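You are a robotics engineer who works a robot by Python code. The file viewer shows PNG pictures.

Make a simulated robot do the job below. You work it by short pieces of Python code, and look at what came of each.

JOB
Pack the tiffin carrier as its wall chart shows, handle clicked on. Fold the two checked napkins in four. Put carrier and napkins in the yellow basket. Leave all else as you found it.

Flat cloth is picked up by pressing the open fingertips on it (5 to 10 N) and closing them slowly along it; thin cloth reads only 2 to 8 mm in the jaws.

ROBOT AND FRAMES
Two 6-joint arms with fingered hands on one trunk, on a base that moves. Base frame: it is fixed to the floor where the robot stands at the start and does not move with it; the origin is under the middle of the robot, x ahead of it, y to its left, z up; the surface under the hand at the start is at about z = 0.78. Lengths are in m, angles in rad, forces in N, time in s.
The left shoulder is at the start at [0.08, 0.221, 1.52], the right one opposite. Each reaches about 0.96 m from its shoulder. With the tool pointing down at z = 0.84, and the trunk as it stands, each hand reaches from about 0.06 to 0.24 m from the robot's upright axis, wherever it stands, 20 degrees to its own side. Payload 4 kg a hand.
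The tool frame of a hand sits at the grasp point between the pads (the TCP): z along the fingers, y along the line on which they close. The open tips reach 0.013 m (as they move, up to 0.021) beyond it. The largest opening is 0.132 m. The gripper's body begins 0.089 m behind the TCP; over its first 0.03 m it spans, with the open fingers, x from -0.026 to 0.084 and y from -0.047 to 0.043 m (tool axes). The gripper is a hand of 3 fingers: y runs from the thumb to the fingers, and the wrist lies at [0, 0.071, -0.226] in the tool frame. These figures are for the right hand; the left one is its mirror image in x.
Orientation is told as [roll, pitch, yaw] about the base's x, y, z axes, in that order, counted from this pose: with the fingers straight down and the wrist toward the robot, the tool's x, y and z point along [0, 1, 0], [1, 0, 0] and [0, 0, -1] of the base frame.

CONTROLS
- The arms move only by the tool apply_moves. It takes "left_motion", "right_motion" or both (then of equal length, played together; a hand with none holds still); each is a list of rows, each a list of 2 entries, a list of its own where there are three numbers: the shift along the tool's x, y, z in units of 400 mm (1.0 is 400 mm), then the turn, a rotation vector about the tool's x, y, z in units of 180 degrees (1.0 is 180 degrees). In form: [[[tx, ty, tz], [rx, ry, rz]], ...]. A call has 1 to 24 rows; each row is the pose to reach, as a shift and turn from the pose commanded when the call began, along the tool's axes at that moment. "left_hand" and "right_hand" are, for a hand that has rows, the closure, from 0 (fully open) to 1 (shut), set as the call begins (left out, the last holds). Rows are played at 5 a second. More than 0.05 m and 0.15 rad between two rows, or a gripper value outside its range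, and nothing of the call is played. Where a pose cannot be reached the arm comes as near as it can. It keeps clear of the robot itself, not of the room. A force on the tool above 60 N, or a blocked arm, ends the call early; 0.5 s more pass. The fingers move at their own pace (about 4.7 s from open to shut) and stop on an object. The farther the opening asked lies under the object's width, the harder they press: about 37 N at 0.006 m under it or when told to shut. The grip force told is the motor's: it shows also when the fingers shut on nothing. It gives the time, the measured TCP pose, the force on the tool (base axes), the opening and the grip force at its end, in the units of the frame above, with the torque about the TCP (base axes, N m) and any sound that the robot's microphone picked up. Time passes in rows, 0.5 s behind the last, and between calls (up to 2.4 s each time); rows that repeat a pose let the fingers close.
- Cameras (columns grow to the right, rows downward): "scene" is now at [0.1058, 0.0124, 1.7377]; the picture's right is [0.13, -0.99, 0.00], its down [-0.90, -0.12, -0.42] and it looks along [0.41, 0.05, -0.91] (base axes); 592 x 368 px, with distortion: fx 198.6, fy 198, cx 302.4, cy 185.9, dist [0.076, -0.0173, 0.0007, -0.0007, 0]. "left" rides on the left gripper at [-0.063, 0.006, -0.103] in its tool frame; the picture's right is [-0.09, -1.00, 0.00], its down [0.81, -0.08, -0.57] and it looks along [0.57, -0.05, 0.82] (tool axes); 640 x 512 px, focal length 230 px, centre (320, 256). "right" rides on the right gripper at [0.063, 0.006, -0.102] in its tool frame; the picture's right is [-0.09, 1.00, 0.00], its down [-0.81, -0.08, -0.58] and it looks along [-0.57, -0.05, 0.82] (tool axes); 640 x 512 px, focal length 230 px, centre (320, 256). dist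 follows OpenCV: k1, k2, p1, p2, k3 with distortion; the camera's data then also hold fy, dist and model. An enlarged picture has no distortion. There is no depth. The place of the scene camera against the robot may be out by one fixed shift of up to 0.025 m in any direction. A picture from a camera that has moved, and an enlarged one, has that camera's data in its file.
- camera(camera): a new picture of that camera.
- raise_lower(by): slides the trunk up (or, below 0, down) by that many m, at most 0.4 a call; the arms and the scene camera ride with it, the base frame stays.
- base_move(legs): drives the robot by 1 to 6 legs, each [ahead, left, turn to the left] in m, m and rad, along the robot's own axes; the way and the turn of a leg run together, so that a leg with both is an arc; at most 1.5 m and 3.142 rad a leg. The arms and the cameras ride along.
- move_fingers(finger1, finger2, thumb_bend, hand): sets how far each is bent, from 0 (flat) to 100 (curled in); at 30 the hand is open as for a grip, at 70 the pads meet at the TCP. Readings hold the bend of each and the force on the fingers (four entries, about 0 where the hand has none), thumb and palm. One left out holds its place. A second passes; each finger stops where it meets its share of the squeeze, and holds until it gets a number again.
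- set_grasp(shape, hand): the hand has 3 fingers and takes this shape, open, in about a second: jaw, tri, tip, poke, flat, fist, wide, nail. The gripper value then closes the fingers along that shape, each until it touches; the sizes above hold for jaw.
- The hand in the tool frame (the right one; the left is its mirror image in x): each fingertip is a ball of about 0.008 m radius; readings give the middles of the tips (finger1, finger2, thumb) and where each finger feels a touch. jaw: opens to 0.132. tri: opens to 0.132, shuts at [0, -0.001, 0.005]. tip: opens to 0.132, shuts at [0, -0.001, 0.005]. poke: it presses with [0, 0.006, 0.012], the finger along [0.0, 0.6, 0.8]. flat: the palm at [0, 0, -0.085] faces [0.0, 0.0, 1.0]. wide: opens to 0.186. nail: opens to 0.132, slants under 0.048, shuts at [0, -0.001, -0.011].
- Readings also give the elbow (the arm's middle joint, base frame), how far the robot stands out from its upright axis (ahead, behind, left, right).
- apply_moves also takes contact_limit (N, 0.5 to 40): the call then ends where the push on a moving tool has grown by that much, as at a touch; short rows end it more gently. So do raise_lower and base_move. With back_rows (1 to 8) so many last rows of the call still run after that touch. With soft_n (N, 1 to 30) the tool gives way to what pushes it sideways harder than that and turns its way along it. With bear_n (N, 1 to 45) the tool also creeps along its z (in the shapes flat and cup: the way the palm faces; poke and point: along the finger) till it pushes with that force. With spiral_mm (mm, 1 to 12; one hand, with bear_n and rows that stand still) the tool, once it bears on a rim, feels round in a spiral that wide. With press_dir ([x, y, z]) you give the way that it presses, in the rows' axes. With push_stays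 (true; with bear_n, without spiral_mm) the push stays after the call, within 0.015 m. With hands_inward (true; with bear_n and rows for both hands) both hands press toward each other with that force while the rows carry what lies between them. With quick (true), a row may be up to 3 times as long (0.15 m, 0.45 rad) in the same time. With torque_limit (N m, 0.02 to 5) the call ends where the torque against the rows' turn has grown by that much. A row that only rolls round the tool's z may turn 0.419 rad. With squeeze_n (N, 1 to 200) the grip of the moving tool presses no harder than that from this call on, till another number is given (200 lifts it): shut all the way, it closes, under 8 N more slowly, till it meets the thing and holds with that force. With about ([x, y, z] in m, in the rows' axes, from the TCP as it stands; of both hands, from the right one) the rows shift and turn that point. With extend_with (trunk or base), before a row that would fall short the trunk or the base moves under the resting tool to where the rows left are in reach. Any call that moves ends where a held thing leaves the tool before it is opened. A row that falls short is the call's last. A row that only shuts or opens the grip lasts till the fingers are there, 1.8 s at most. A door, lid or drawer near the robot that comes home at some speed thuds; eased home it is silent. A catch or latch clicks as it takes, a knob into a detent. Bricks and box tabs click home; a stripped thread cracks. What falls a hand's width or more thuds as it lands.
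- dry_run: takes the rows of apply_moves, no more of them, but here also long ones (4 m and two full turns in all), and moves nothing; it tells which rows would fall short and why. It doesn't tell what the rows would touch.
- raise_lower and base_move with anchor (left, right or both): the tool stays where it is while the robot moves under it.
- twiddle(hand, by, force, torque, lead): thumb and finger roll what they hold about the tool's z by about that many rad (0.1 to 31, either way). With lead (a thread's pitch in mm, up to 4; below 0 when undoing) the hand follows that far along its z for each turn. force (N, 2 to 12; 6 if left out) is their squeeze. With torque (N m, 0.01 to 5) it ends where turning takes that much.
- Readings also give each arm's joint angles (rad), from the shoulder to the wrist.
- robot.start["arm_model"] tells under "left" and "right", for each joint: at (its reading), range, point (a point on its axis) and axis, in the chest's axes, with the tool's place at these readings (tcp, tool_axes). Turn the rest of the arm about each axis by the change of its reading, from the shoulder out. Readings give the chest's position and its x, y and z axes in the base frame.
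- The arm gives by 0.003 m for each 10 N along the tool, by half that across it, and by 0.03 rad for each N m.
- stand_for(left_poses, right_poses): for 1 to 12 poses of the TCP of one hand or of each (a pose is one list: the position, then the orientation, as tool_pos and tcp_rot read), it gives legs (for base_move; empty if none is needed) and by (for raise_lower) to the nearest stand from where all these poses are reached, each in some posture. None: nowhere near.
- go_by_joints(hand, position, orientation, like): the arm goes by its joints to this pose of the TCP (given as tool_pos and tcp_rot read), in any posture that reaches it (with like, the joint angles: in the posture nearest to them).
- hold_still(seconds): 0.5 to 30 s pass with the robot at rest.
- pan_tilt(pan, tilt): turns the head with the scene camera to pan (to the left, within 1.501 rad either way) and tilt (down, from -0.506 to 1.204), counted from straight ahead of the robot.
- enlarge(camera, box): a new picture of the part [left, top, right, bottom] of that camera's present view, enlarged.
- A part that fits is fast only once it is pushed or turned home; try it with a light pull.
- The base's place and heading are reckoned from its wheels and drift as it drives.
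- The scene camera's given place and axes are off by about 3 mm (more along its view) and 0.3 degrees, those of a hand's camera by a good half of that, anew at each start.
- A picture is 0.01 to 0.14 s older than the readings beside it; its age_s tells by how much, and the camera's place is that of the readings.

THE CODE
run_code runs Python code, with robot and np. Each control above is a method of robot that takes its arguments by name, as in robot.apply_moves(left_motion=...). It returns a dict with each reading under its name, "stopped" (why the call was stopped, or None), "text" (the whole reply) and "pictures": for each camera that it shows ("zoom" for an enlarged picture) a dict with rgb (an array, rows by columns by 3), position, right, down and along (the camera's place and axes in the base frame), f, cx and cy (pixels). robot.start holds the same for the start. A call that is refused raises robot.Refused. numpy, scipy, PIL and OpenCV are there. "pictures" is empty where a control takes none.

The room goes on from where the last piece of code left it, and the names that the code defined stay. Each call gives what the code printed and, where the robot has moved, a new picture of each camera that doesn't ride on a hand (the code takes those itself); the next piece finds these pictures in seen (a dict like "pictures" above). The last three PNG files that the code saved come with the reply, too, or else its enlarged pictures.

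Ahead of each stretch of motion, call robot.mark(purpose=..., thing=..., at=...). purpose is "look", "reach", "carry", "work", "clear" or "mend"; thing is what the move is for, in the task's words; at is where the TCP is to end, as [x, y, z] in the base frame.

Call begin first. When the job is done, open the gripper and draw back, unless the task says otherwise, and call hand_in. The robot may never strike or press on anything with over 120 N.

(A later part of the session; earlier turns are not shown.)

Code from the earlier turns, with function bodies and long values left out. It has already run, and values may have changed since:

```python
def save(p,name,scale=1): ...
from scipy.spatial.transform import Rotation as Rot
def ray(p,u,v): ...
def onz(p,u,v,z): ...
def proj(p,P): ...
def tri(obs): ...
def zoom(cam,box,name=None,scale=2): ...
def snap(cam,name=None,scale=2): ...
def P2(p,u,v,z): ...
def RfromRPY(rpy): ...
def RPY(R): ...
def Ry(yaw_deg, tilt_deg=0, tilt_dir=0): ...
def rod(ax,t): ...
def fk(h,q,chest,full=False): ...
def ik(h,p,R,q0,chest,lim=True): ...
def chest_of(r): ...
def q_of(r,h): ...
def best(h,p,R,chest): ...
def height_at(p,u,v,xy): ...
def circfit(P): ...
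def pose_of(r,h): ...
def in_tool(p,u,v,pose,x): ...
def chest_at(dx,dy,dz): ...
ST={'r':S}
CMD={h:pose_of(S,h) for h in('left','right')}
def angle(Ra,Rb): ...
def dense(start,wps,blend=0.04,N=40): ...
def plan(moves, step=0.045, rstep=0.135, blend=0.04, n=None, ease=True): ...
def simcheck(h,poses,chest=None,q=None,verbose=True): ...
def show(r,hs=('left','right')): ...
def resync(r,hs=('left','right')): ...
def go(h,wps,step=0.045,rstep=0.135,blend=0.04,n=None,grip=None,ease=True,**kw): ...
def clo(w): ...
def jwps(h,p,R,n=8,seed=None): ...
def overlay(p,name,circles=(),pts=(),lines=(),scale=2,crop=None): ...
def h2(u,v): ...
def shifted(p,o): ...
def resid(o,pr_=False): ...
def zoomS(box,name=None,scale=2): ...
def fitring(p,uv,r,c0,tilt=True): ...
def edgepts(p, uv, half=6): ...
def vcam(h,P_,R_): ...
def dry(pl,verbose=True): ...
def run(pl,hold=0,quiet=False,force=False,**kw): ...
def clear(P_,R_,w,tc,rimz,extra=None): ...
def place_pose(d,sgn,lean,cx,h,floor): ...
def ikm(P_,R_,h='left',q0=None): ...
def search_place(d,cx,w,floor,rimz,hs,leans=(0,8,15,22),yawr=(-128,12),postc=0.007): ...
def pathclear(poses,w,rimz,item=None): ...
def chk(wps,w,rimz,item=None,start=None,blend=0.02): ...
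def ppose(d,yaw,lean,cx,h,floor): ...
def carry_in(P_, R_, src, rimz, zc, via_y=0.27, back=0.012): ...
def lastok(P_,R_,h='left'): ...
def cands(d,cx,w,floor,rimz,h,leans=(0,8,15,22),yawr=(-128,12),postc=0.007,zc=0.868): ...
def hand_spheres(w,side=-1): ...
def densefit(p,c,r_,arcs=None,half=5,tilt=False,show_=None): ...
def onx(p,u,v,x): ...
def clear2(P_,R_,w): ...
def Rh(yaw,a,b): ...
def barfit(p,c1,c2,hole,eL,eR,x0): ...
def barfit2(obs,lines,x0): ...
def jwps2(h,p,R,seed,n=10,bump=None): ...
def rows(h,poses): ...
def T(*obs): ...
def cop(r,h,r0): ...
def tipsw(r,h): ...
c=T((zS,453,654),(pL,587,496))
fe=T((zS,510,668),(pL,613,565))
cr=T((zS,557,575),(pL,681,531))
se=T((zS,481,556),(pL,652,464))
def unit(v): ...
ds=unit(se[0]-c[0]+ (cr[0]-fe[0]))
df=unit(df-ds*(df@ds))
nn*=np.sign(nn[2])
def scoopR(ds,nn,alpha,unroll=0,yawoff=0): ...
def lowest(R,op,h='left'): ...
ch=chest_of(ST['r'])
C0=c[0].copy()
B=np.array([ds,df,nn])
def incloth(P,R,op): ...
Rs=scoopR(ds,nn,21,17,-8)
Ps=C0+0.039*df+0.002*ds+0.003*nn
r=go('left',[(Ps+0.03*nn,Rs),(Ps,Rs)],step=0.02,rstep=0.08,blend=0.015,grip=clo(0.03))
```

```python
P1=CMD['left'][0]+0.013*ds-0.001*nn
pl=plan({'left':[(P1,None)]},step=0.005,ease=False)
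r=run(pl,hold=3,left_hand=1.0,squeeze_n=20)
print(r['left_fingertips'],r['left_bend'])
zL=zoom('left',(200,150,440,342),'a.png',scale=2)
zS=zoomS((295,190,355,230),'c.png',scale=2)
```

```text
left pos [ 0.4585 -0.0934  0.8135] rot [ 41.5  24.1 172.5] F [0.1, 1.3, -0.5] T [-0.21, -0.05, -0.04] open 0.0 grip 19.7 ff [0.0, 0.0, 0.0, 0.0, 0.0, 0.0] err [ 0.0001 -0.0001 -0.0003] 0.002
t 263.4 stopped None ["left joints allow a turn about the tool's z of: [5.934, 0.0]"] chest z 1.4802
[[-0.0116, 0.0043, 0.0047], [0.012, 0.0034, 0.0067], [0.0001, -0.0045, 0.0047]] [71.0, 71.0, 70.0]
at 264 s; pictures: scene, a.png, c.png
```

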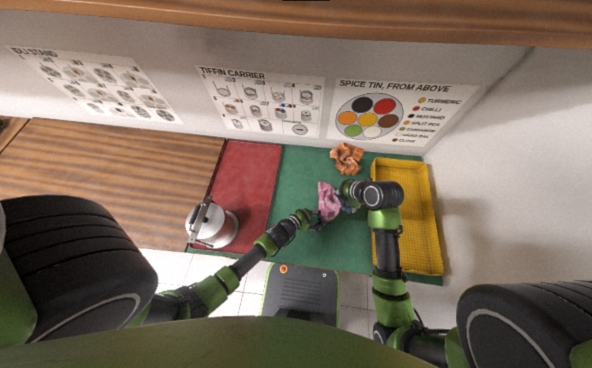

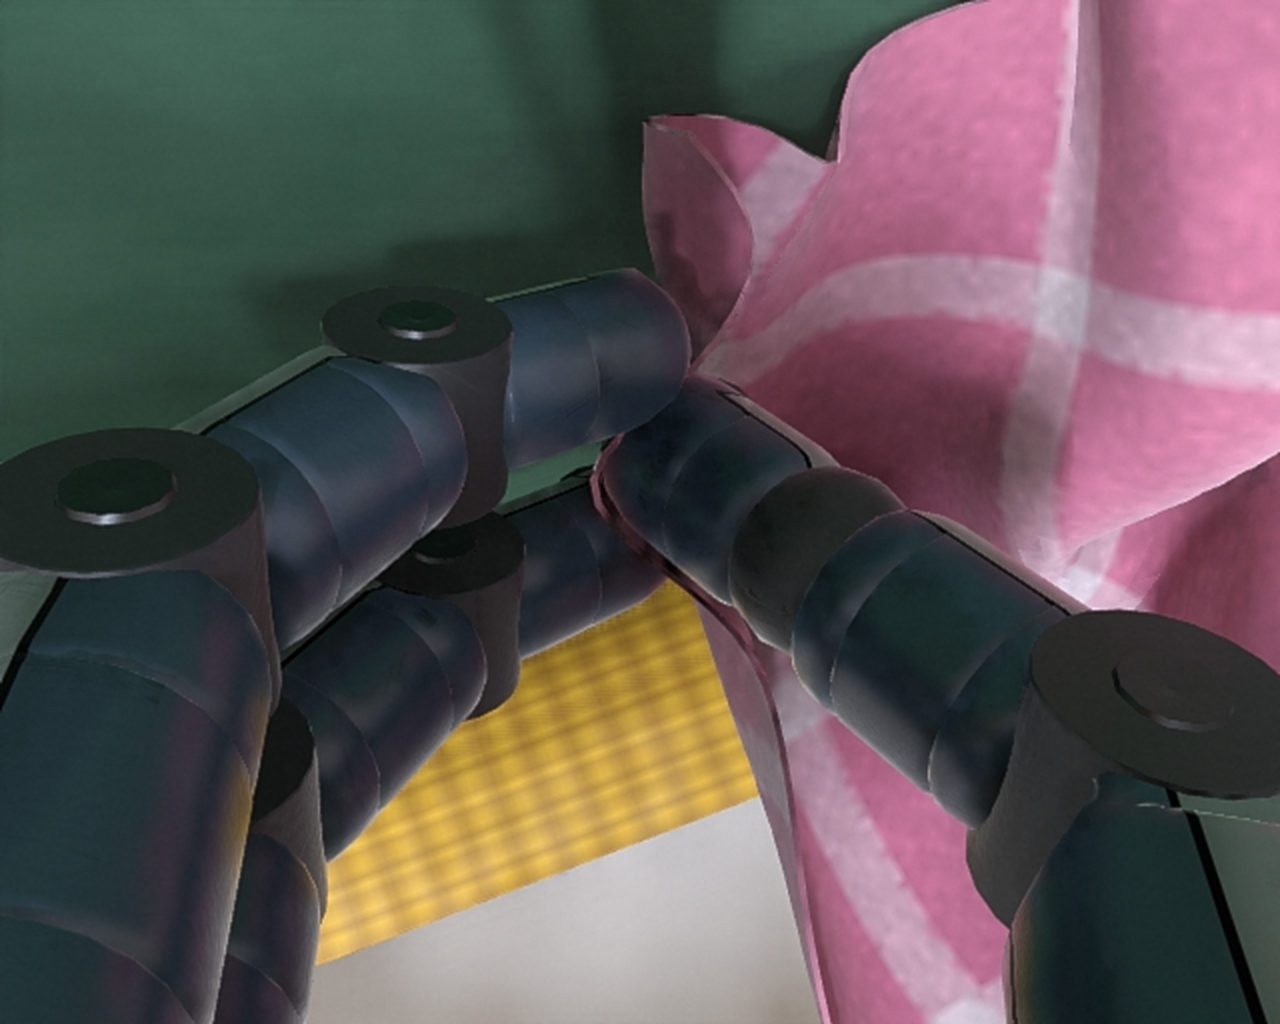

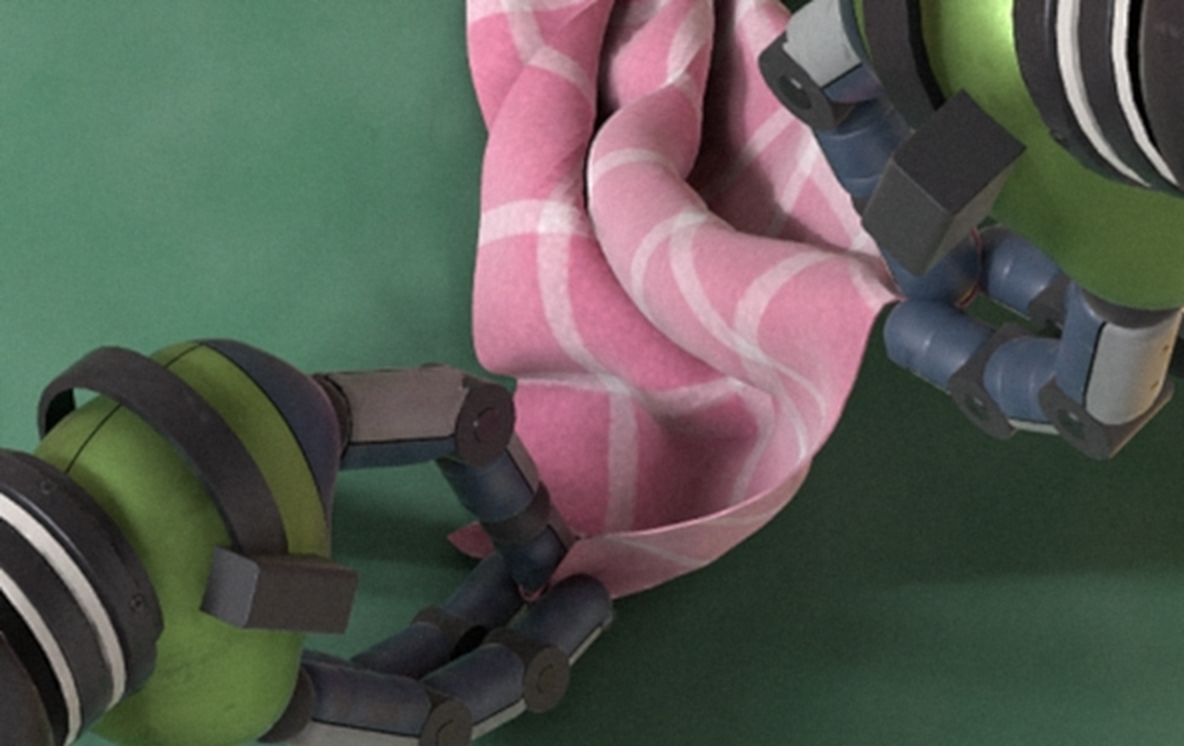

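```python
ch=chest_of(ST['r'])
def Rsym(h,yaw,lean,az):
    s=1 if h=='left' else -1
    return Ry(s*yaw,lean,s*az)
for dz in (0,0.09):
  ch2=(ch[0]+np.array([0,0,dz]),ch[1])
  for yaw,lean,az in [(140,0,0),(140,20,-30),(145,30,-20),(150,30,-40),(140,35,0),(160,35,-50)]:
    out=[]
    for x,z in [(0.52,1.09),(0.60,1.09),(0.62,0.92),(0.50,0.90),(0.42,0.81)]:
        o=[]
        for h,y in (('left',0.06),('right',-0.15)):
            q,e,mg=ik(h,np.array([x,y,z]),Rsym(h,yaw,lean,az),q_of(ST['r'],'right')*(np.array([-1,1,1,1,1,1]) if h=='left' else 1),ch2)
            o.append(round(mg,2) if e<0.002 else -1)
        out.append(o)
    print(dz,yaw,lean,az,np.array(out).tolist())
```

```text
0 140 0 0 [[0.17, 0.17], [0.22, 0.23], [0.4, 0.41], [0.34, 0.36], [0.32, 0.35]]
0 140 20 -30 [[0.06, 0.06], [0.26, 0.26], [0.69, 0.7], [0.53, 0.52], [0.54, 0.53]]
0 145 30 -20 [[0.05, 0.05], [0.22, 0.22], [0.7, 0.7], [0.56, 0.56], [-1.0, -1.0]]
0 150 30 -40 [[0.07, 0.07], [0.25, 0.25], [0.73, 0.73], [0.58, 0.57], [0.51, 0.51]]
0 140 35 0 [[0.05, 0.05], [0.21, 0.2], [0.7, 0.7], [0.14, 0.29], [0.52, 0.51]]
0 160 35 -50 [[0.09, 0.09], [0.11, 0.12], [0.63, 0.64], [0.61, 0.61], [0.52, 0.52]]
0.09 140 0 0 [[0.26, 0.27], [0.31, 0.32], [0.51, 0.52], [0.44, 0.46], [0.46, 0.5]]
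0.09 140 20 -30 [[0.27, 0.27], [0.45, 0.45], [0.96, 0.97], [0.73, 0.72], [0.67, 0.66]]
0.09 145 30 -20 [[0.28, 0.28], [0.43, 0.43], [0.94, 0.93], [0.67, 0.66], [-1.0, -1.0]]
0.09 150 30 -40 [[0.3, 0.3], [0.46, 0.46], [0.97, 0.97], [0.69, 0.69], [0.61, 0.66]]
0.09 140 35 0 [[0.29, 0.29], [0.43, 0.42], [0.92, 0.91], [0.66, 0.23], [0.68, 0.67]]
0.09 160 35 -50 [[0.33, 0.33], [0.35, 0.36], [0.97, 0.97], [0.7, 0.7], [0.64, 0.68]]
at 264 s; pictures: none, as the robot has not moved
```

```python
RLh=Rsym('left',150,30,-40);RRh=Rsym('right',150,30,-40)
robot.mark(purpose='work',thing='lift the pink napkin by two corners so it hangs open',at=[0.56,0.045,1.09])
pl=plan({'left':[((0.48,-0.02,0.90),RLh),((0.53,0.04,1.02),RLh),((0.56,0.045,1.09),RLh)],
         'right':[((0.49,-0.155,1.0),Rsym('right',138,12,-40)),((0.53,-0.15,1.05),RRh),((0.56,-0.15,1.09),RRh)]},step=0.035,rstep=0.1)
for h in pl: simcheck(h,pl[h])
print([round(np.linalg.norm(a[0]-b[0]),3) for a,b in zip(pl['left'],pl['right'])])
r=run(pl)
pL=snap('left','a.png',scale=2)
pR=snap('right','b.png',scale=2)
zS=zoomS((255,120,375,220),'c.png',scale=2)
```

```text
left rows 13 err 0.0496 margin 0.00 jump 0.85 q [-0.13 -0.31  2.41  0.51 -0.98  2.77] worst [ 0.48 -0.03  0.88] [-0.56 -0.5   1.91  0.26 -0.18  3.  ]
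right rows 13 err 0.0002 margin 0.15 jump 0.08 q [-0.05 -0.32  2.41  0.59 -1.02  2.69] worst [ 0.56 -0.15  1.09] [-0.05 -0.32  2.41  0.59 -1.02  2.69]
[np.float64(0.183), np.float64(0.177), np.float64(0.172), np.float64(0.169), np.float64(0.168), np.float64(0.169), np.float64(0.171), np.float64(0.174), np.float64(0.181), np.float64(0.188), np.float64(0.193), np.float64(0.194), np.float64(0.195)]
['left hand would fall short: row 6 (row 6: joint 6 at its end (1 is at the shoulder); short by 0.019 m and 0.105 rad; another posture of the arm reaches the last pose; with extend_with the robot looks for a place from which the rows are in reach)']
left rows 13 err 0.0496 margin 0.00 jump 0.85 q [-0.13 -0.31  2.41  0.51 -0.98  2.77] worst [ 0.48 -0.03  0.88] [-0.56 -0.5   1.91  0.26 -0.18  3.  ]
right rows 13 err 0.0002 margin 0.15 jump 0.08 q [-0.05 -0.32  2.41  0.59 -1.02  2.69] worst [ 0.56 -0.15  1.09] [-0.05 -0.32  2.41  0.59 -1.02  2.69]
Traceback (most recent call last):
  File "code149", line 7, in <module>
    r=run(pl)
  File "code31", line 14, in run
    raise RuntimeError('unreachable')
RuntimeError: unreachable
at 264 s; pictures: scene
```

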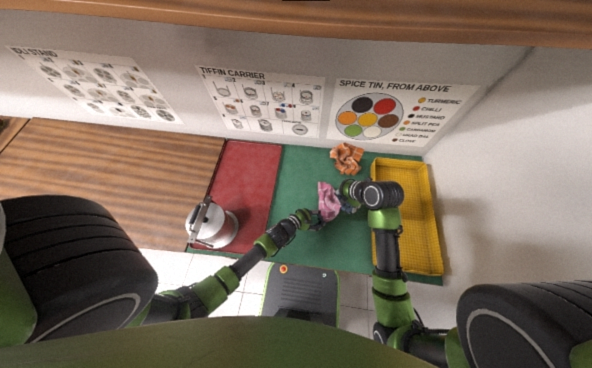

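```python
RLh=Rsym('left',147,28,-45);RRh=Rsym('right',147,28,-45)
for Rm in (Ry(140,35,-75),Ry(135,30,-80),Ry(145,40,-80)):
    pl=plan({'left':[((0.48,-0.03,0.89),Rm),((0.53,0.04,1.02),RLh),((0.56,0.045,1.09),RLh)],
         'right':[((0.49,-0.155,1.0),Rsym('right',138,12,-40)),((0.53,-0.15,1.05),RRh),((0.56,-0.15,1.09),RRh)]},step=0.035,rstep=0.09)
    q,me,mm=simcheck('left',pl['left'])
    if me<0.002 and mm>0.1 and dry(pl): break
else: raise RuntimeError('no')
r=run(pl)
pL=snap('left','a.png',scale=2)
pR=snap('right','b.png',scale=2)
zS=zoomS((255,120,375,220),'c.png',scale=2)
```

```text
left rows 13 err 0.0001 margin 0.17 jump 0.48 q [-0.1  -0.27  2.39  0.57 -1.08  2.73] worst [0.56 0.04 1.09] [-0.1  -0.27  2.39  0.57 -1.08  2.73]
left pos [0.5608 0.0445 1.0902] rot [  6.4  27.2 148.5] F [-0.9, 0.9, -0.7] T [-0.17, -0.18, 0.0] open 0.0 grip 20.0 ff [0.1, 0.0, 0.0, 0.0, 0.0, 0.0] err [ 0.0008 -0.0005  0.0002] 0.003
right pos [ 0.5607 -0.1504  1.0908] rot [  -6.4   27.  -148.4] F [0.7, -1.1, -0.6] T [0.1, 0.08, 0.12] open 0.0049 grip 19.9 ff [0.0, 0.1, 0.0, 0.0, 0.0, 0.0] err [ 0.0007 -0.0004  0.0008] 0.007
t 266.9 stopped None ["left joints allow a turn about the tool's z of: [1.396, -0.175]", "right joints allow a turn about the tool's z of: [0.175, -1.396]"] chest z 1.4802
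at 270 s; pictures: scene, a.png, b.png, c.png
```

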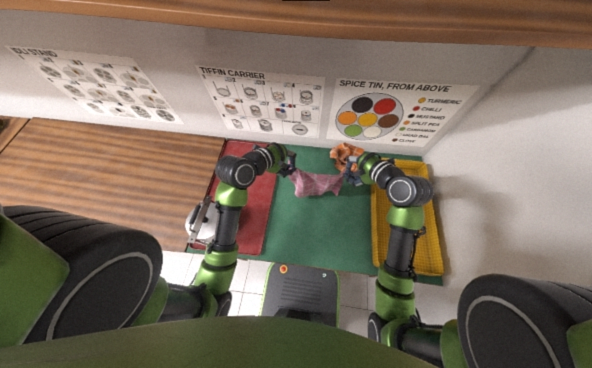

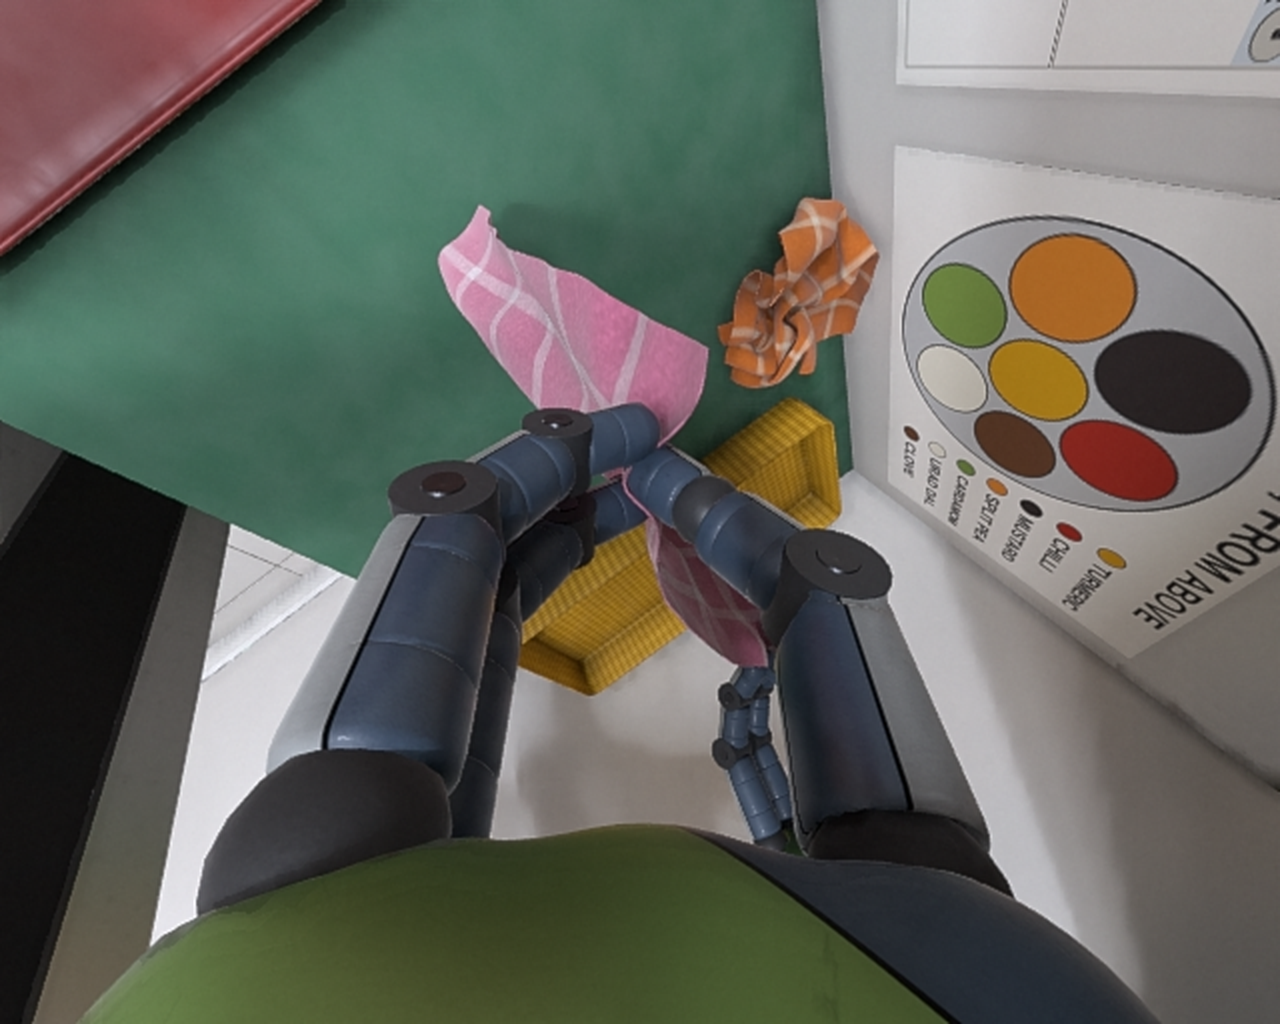

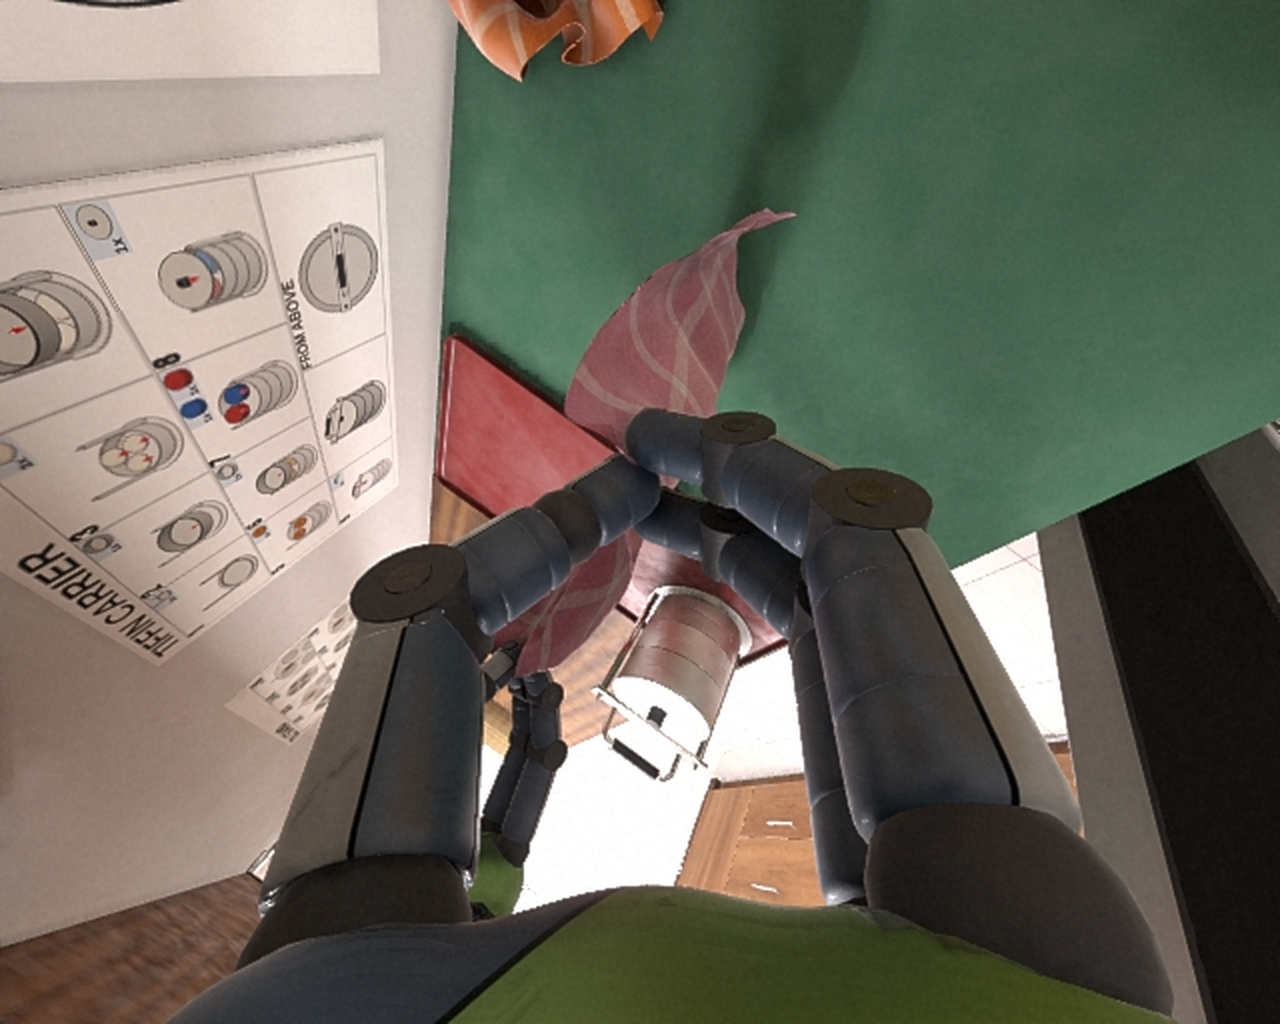

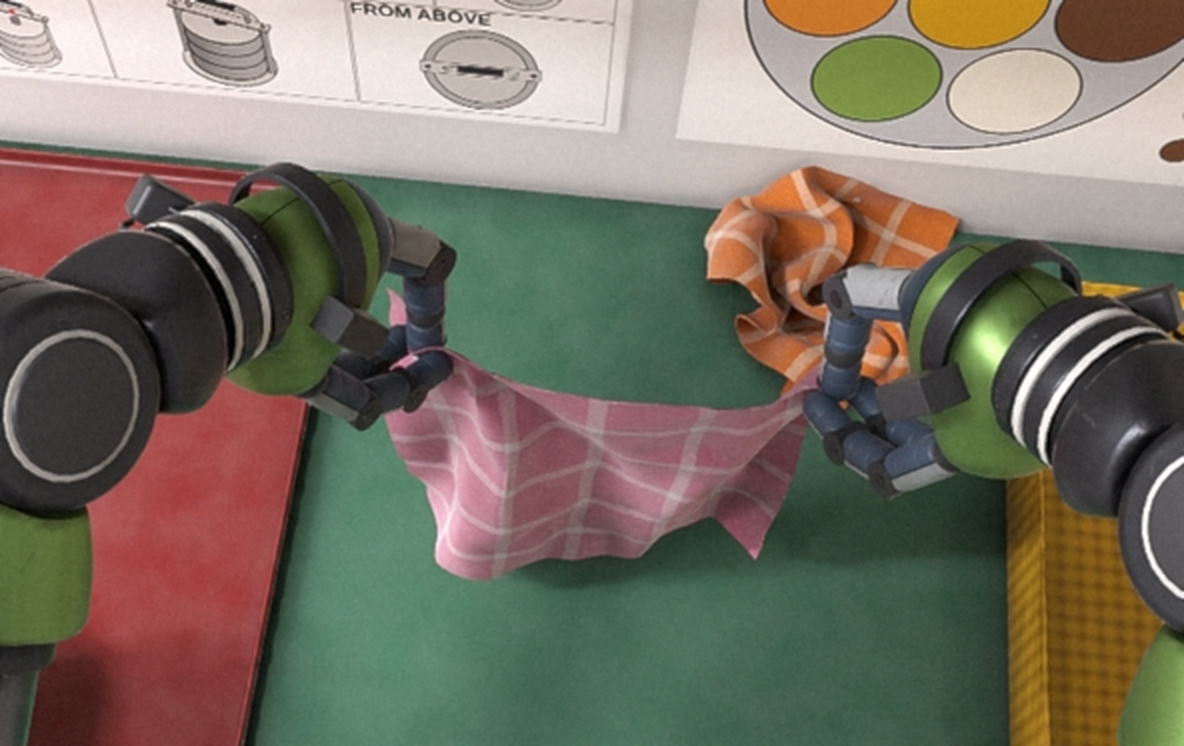

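```python
pl=plan({'left':[((0.56,0.052,1.09),None)],'right':[((0.56,-0.157,1.09),None)]},step=0.004,ease=False)
r=run(pl,hold=2)
zL=zoom('left',(200,80,400,240),'a.png',scale=2)
zR=zoom('right',(240,80,440,240),'b.png',scale=2)
zS=zoomS((280,150,360,210),'c.png',scale=2)
```

```text
left pos [0.5615 0.0508 1.0898] rot [  6.4  27.2 148.6] F [-0.3, -2.1, -0.8] T [-0.06, -0.13, 0.06] open 0.0 grip 20.2 ff [0.0, 0.0, 0.2, 0.0, 0.0, 0.0] err [ 0.0015 -0.0012 -0.0002] 0.003
right pos [ 0.5609 -0.1566  1.0905] rot [  -6.5   27.  -148.4] F [0.8, 1.3, -0.4] T [0.06, 0.11, 0.13] open 0.0047 grip 19.8 ff [0.1, 0.0, 0.1, 0.0, 0.0, 0.0] err [0.0009 0.0004 0.0005] 0.008
t 271.5 stopped None ["left joints allow a turn about the tool's z of: [1.396, -0.175]", "right joints allow a turn about the tool's z of: [0.175, -1.396]"] chest z 1.4802
at 273 s; pictures: scene, a.png, b.png, c.png
```

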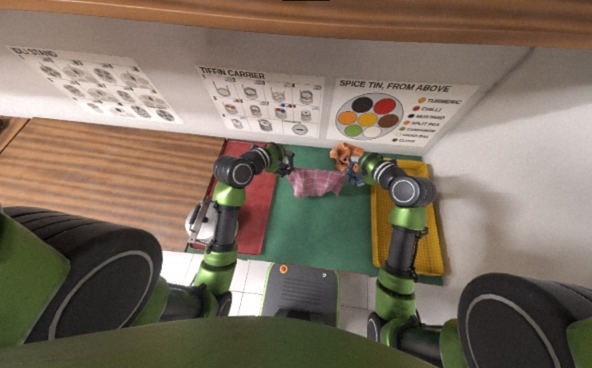

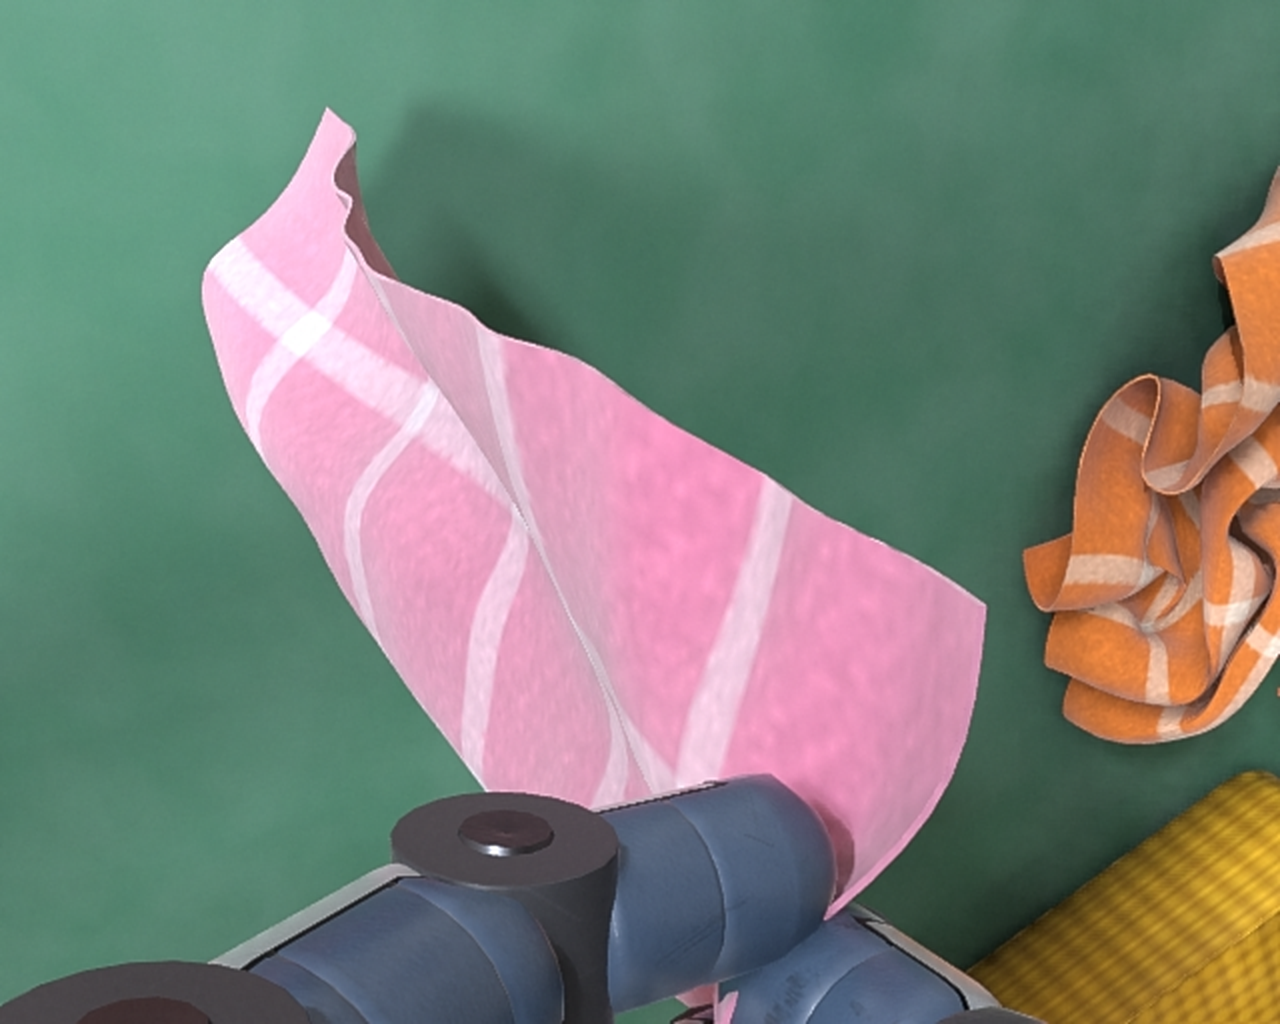

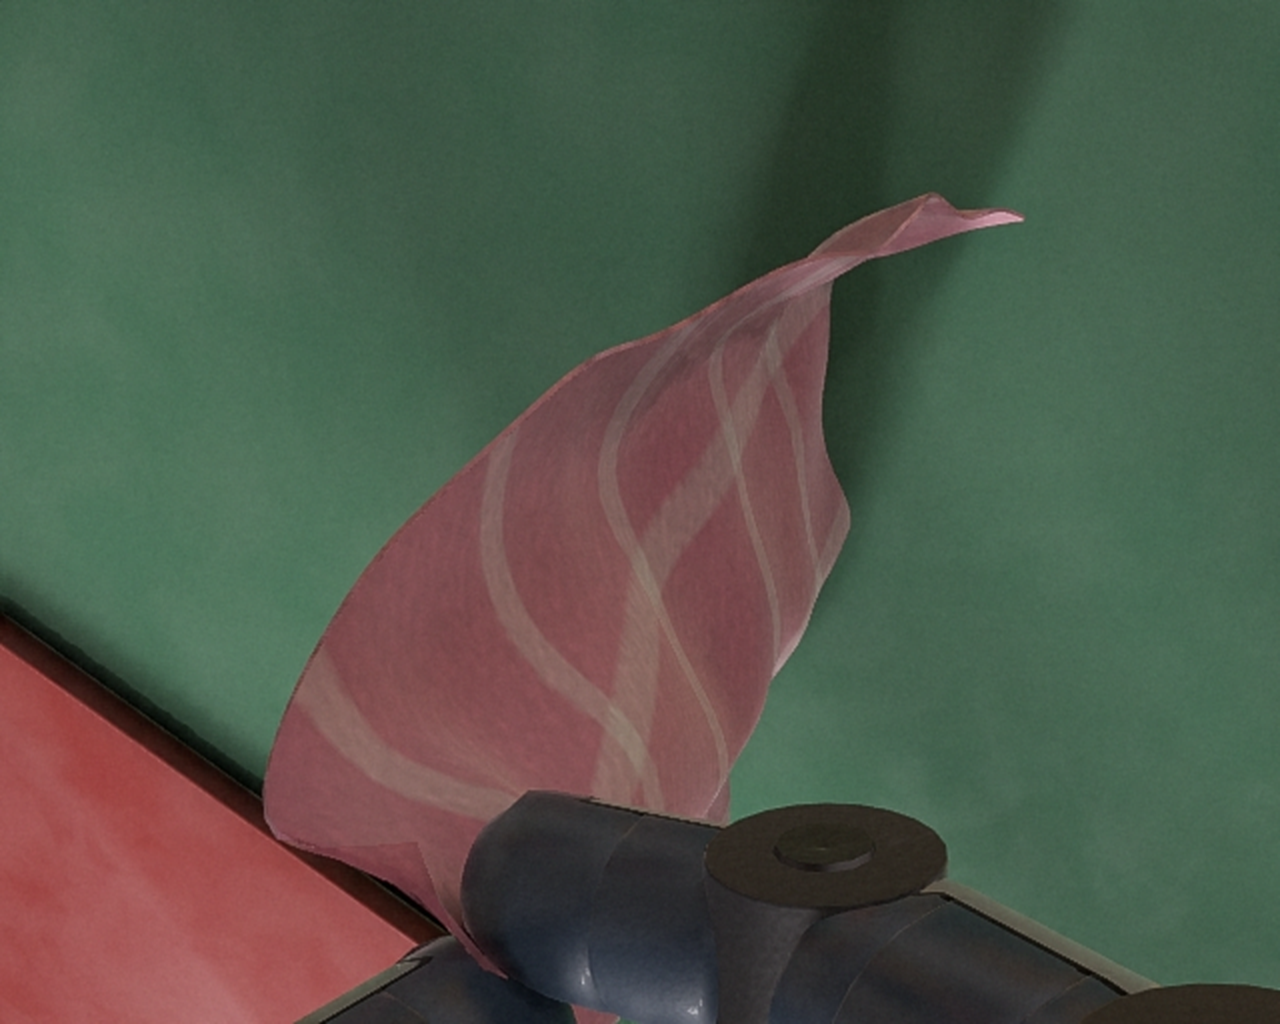

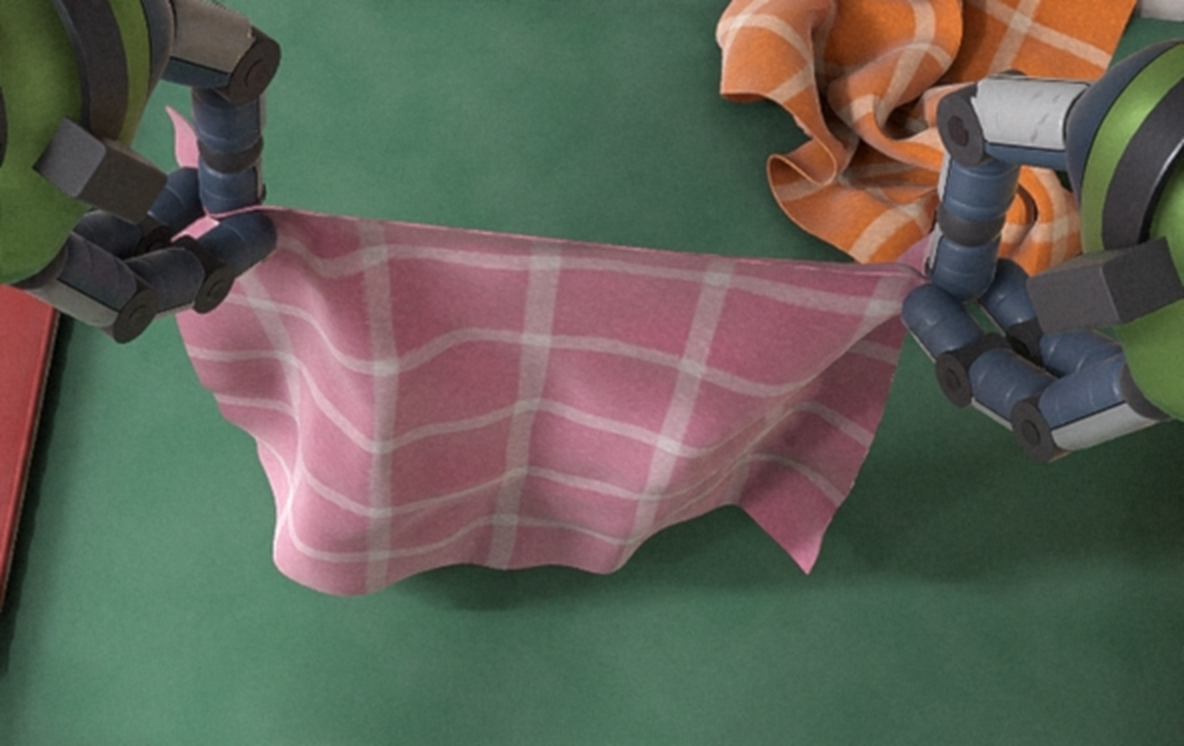

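```python
print('BR',T((zS,810,573),(zR,1023,218)))
print('b4',T((zS,620,570),(zR,845,520)))
print('b2',T((zS,290,575),(zL,215,255)))
print('TL',T((zS,166,106),(zL,985,605)))
for u,v in [(372,222),(545,240),(722,260),(895,272)]:
    print(height_at(zS,u,v,(0.563,-0.05)).round(3), P2(zS,u,v,1.09).round(4))
o,d=ray(zL,*h2(328,108))
for z in (0.80,0.82,0.84): print(z,P2(zL,328,108,z).round(3))
```

```text
BR (array([ 0.5779, -0.1548,  0.8344]), [0.0008, 0.0008])
b4 (array([ 0.5733, -0.0845,  0.8277]), [0.0, 0.0])
b2 (array([0.5675, 0.0395, 0.7992]), [0.0015, 0.0015])
TL (array([0.5916, 0.0709, 1.0868]), [0.0001, 0.0001])
[0.555 0.007 1.097] [0.5595 0.0071 1.09  ]
[ 0.563 -0.041  1.085] [ 0.5601 -0.0412  1.09  ]
[ 0.557 -0.09   1.095] [ 0.5602 -0.0903  1.09  ]
[ 0.54  -0.131  1.13 ] [ 0.5627 -0.1378  1.09  ]
0.8 [0.605 0.048 0.8  ]
0.82 [0.603 0.053 0.82 ]
0.84 [0.6   0.058 0.84 ]
at 273 s; pictures: none, as the robot has not moved
```

```python
zS=zoomS((245,135,305,260),'c.png',scale=2)
zL=zoom('left',(0,0,200,160),'a.png',scale=2)
pts=[(x,y,0.795) for x in (0.5,0.55,0.6,0.65,0.7,0.75,0.8,0.85) for y in (0.15,0.17)]
overlay(zL,'a.png',pts=pts);overlay(zS,'c.png',pts=pts)
pR=snap('right');zR=zoom('right',(210,150,330,246));overlay(zR,'b.png',pts=pts)
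print(zS['rgb'].shape)
```

```text
(373, 592, 3)
at 273 s; pictures: a.png, c.png, b.png
```

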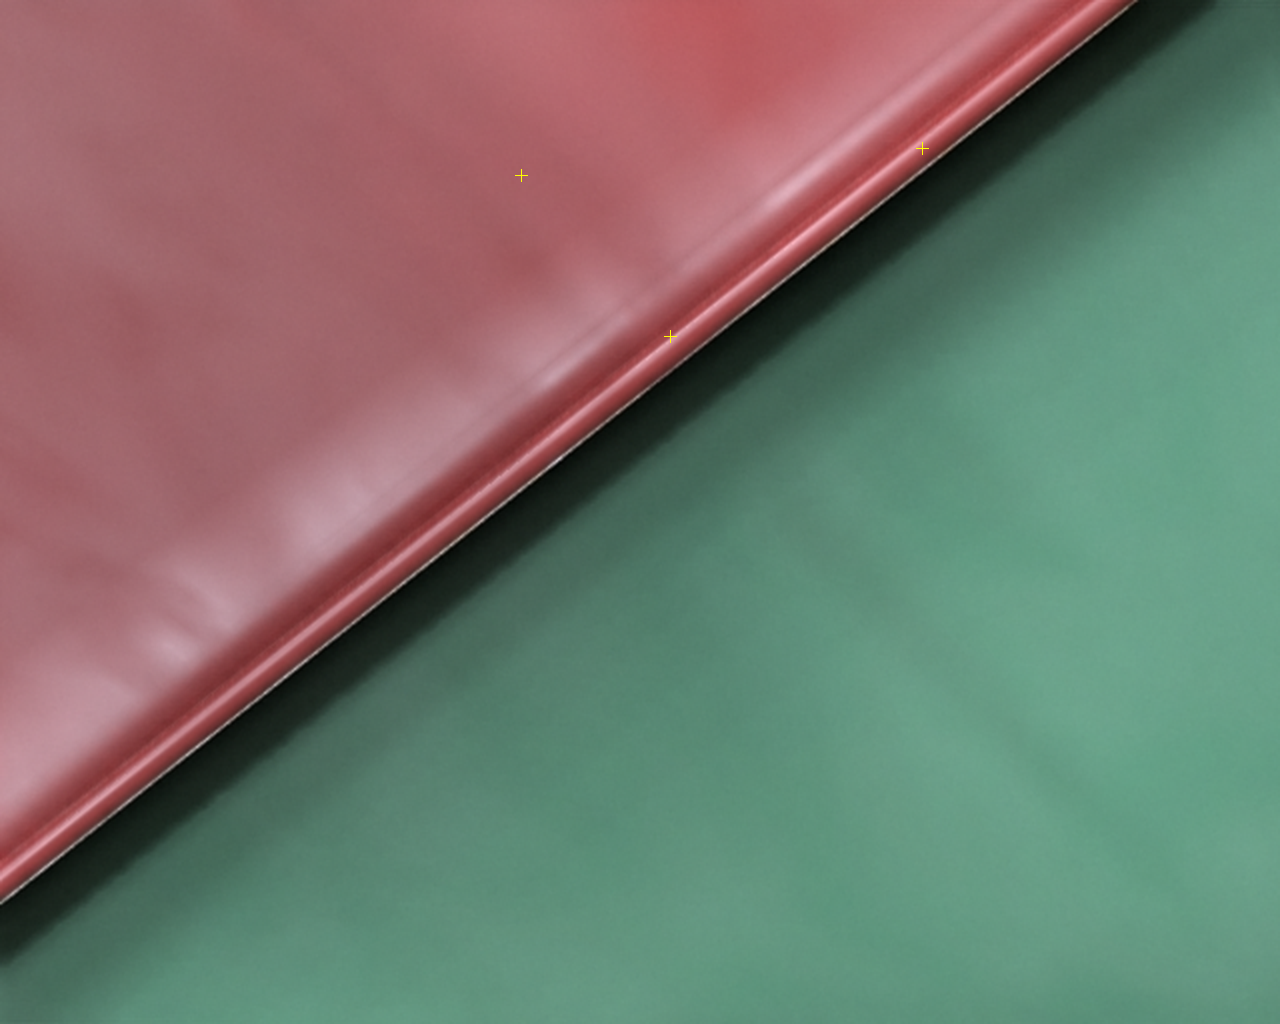

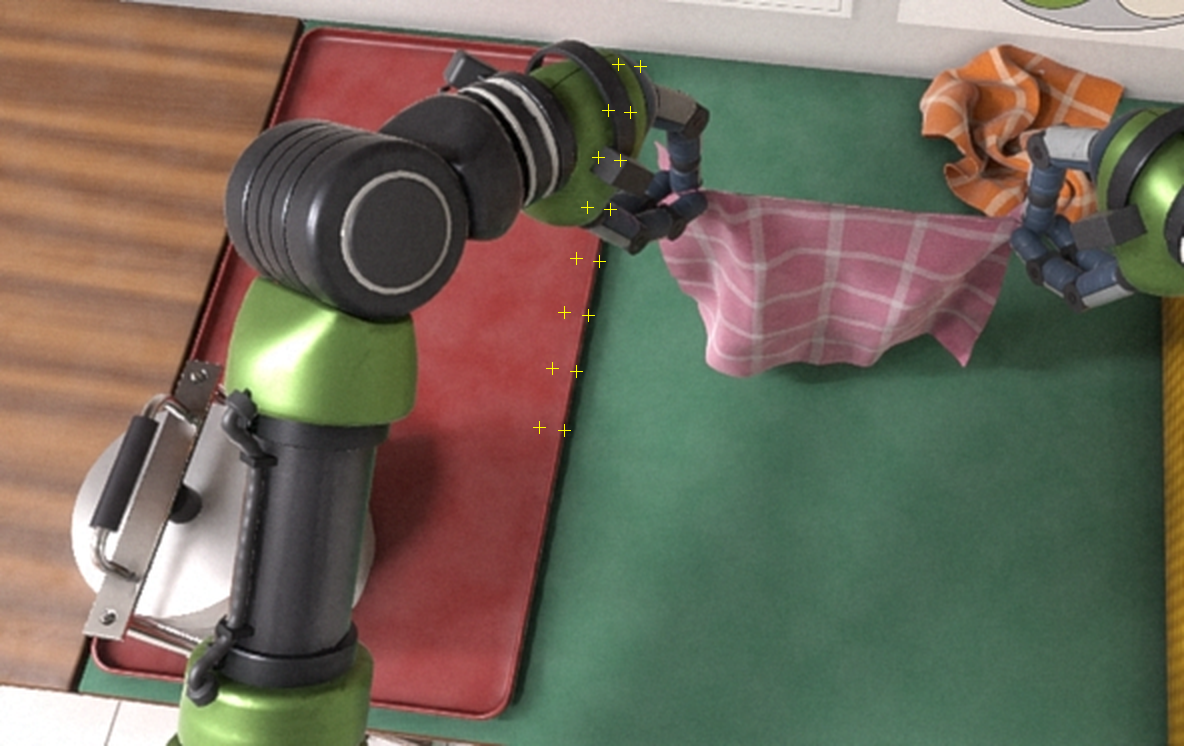

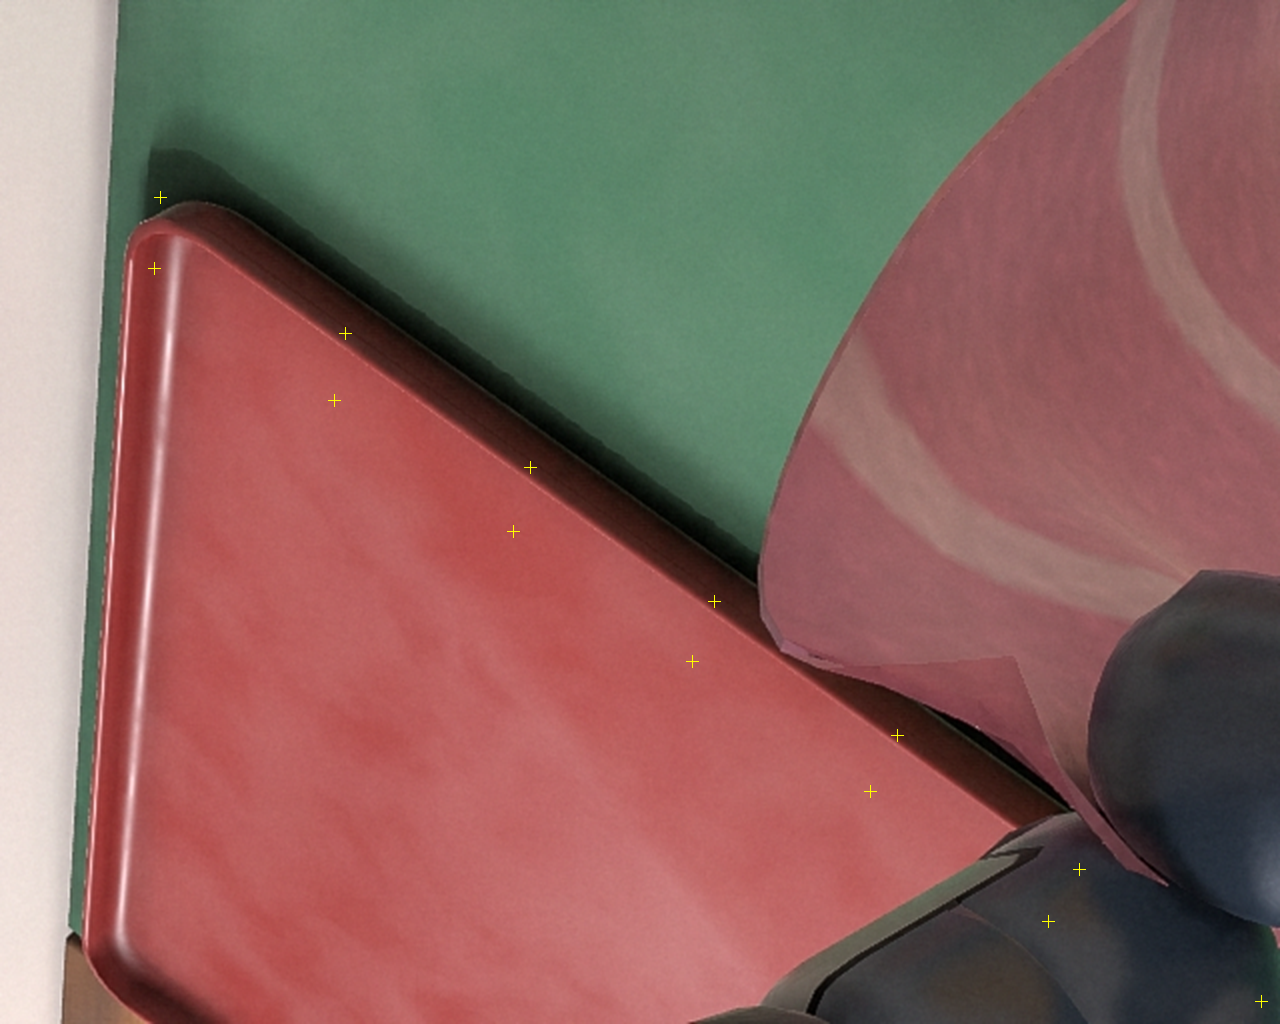

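```python
SEP=0.204
def both(path,RL=None,RR=None,sep=None,**kw):
    sep=sep or SEP
    return plan({'left':[((x,y,z),RL) for x,y,z in path],'right':[((x,y-sep,z),RR) for x,y,z in path]},**kw)
robot.mark(purpose='work',thing='lay the lower half of the pink napkin on the mat',at=[0.805,0.138,0.925])
pl=both([(0.55,0.168,1.07),(0.62,0.162,1.028),(0.72,0.148,0.975),(0.805,0.138,0.925)],RLh,RRh,step=0.022,blend=0.03)
for h in pl: simcheck(h,pl[h])
r=run(pl)
pL=snap('left','a.png',scale=2)
pR=snap('right','b.png',scale=2)
zS=zoomS((250,130,350,200),'c.png',scale=2)
```

```text
left rows 20 err 0.0000 margin 0.17 jump 0.11 q [ 0.14  0.32  1.23  1.06 -0.84  2.02] worst [0.56 0.06 1.09] [-0.03 -0.28  2.4   0.64 -1.11  2.66]
right rows 20 err 0.0044 margin 0.00 jump 0.11 q [-0.18  0.33  1.22  0.85 -0.58  2.3 ] worst [ 0.56 -0.04  1.07] [-0.44 -0.24  2.29  0.24 -0.9   3.  ]
left pos [0.8059 0.1377 0.9247] rot [  6.3  27.2 148.5] F [-0.7, 0.9, -0.2] T [-0.17, -0.1, -0.02] open 0.0 grip 19.7 ff [0.0, 0.0, 0.0, 0.0, 0.0, 0.0] err [ 0.0009 -0.0003 -0.0003] 0.002
right pos [ 0.8056 -0.0652  0.9247] rot [  -6.4   27.  -148.5] F [0.4, -0.7, -0.6] T [0.03, 0.04, 0.12] open 0.0042 grip 20.1 ff [0.1, 0.0, 0.1, 0.0, 0.0, 0.0] err [ 0.0006  0.0008 -0.0003] 0.006
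t 277.5 stopped None ["left joints allow a turn about the tool's z of: [5.411, -0.524]", "right joints allow a turn about the tool's z of: [0.349, -5.76]"] chest z 1.4802
at 278 s; pictures: scene, a.png, b.png, c.png
```

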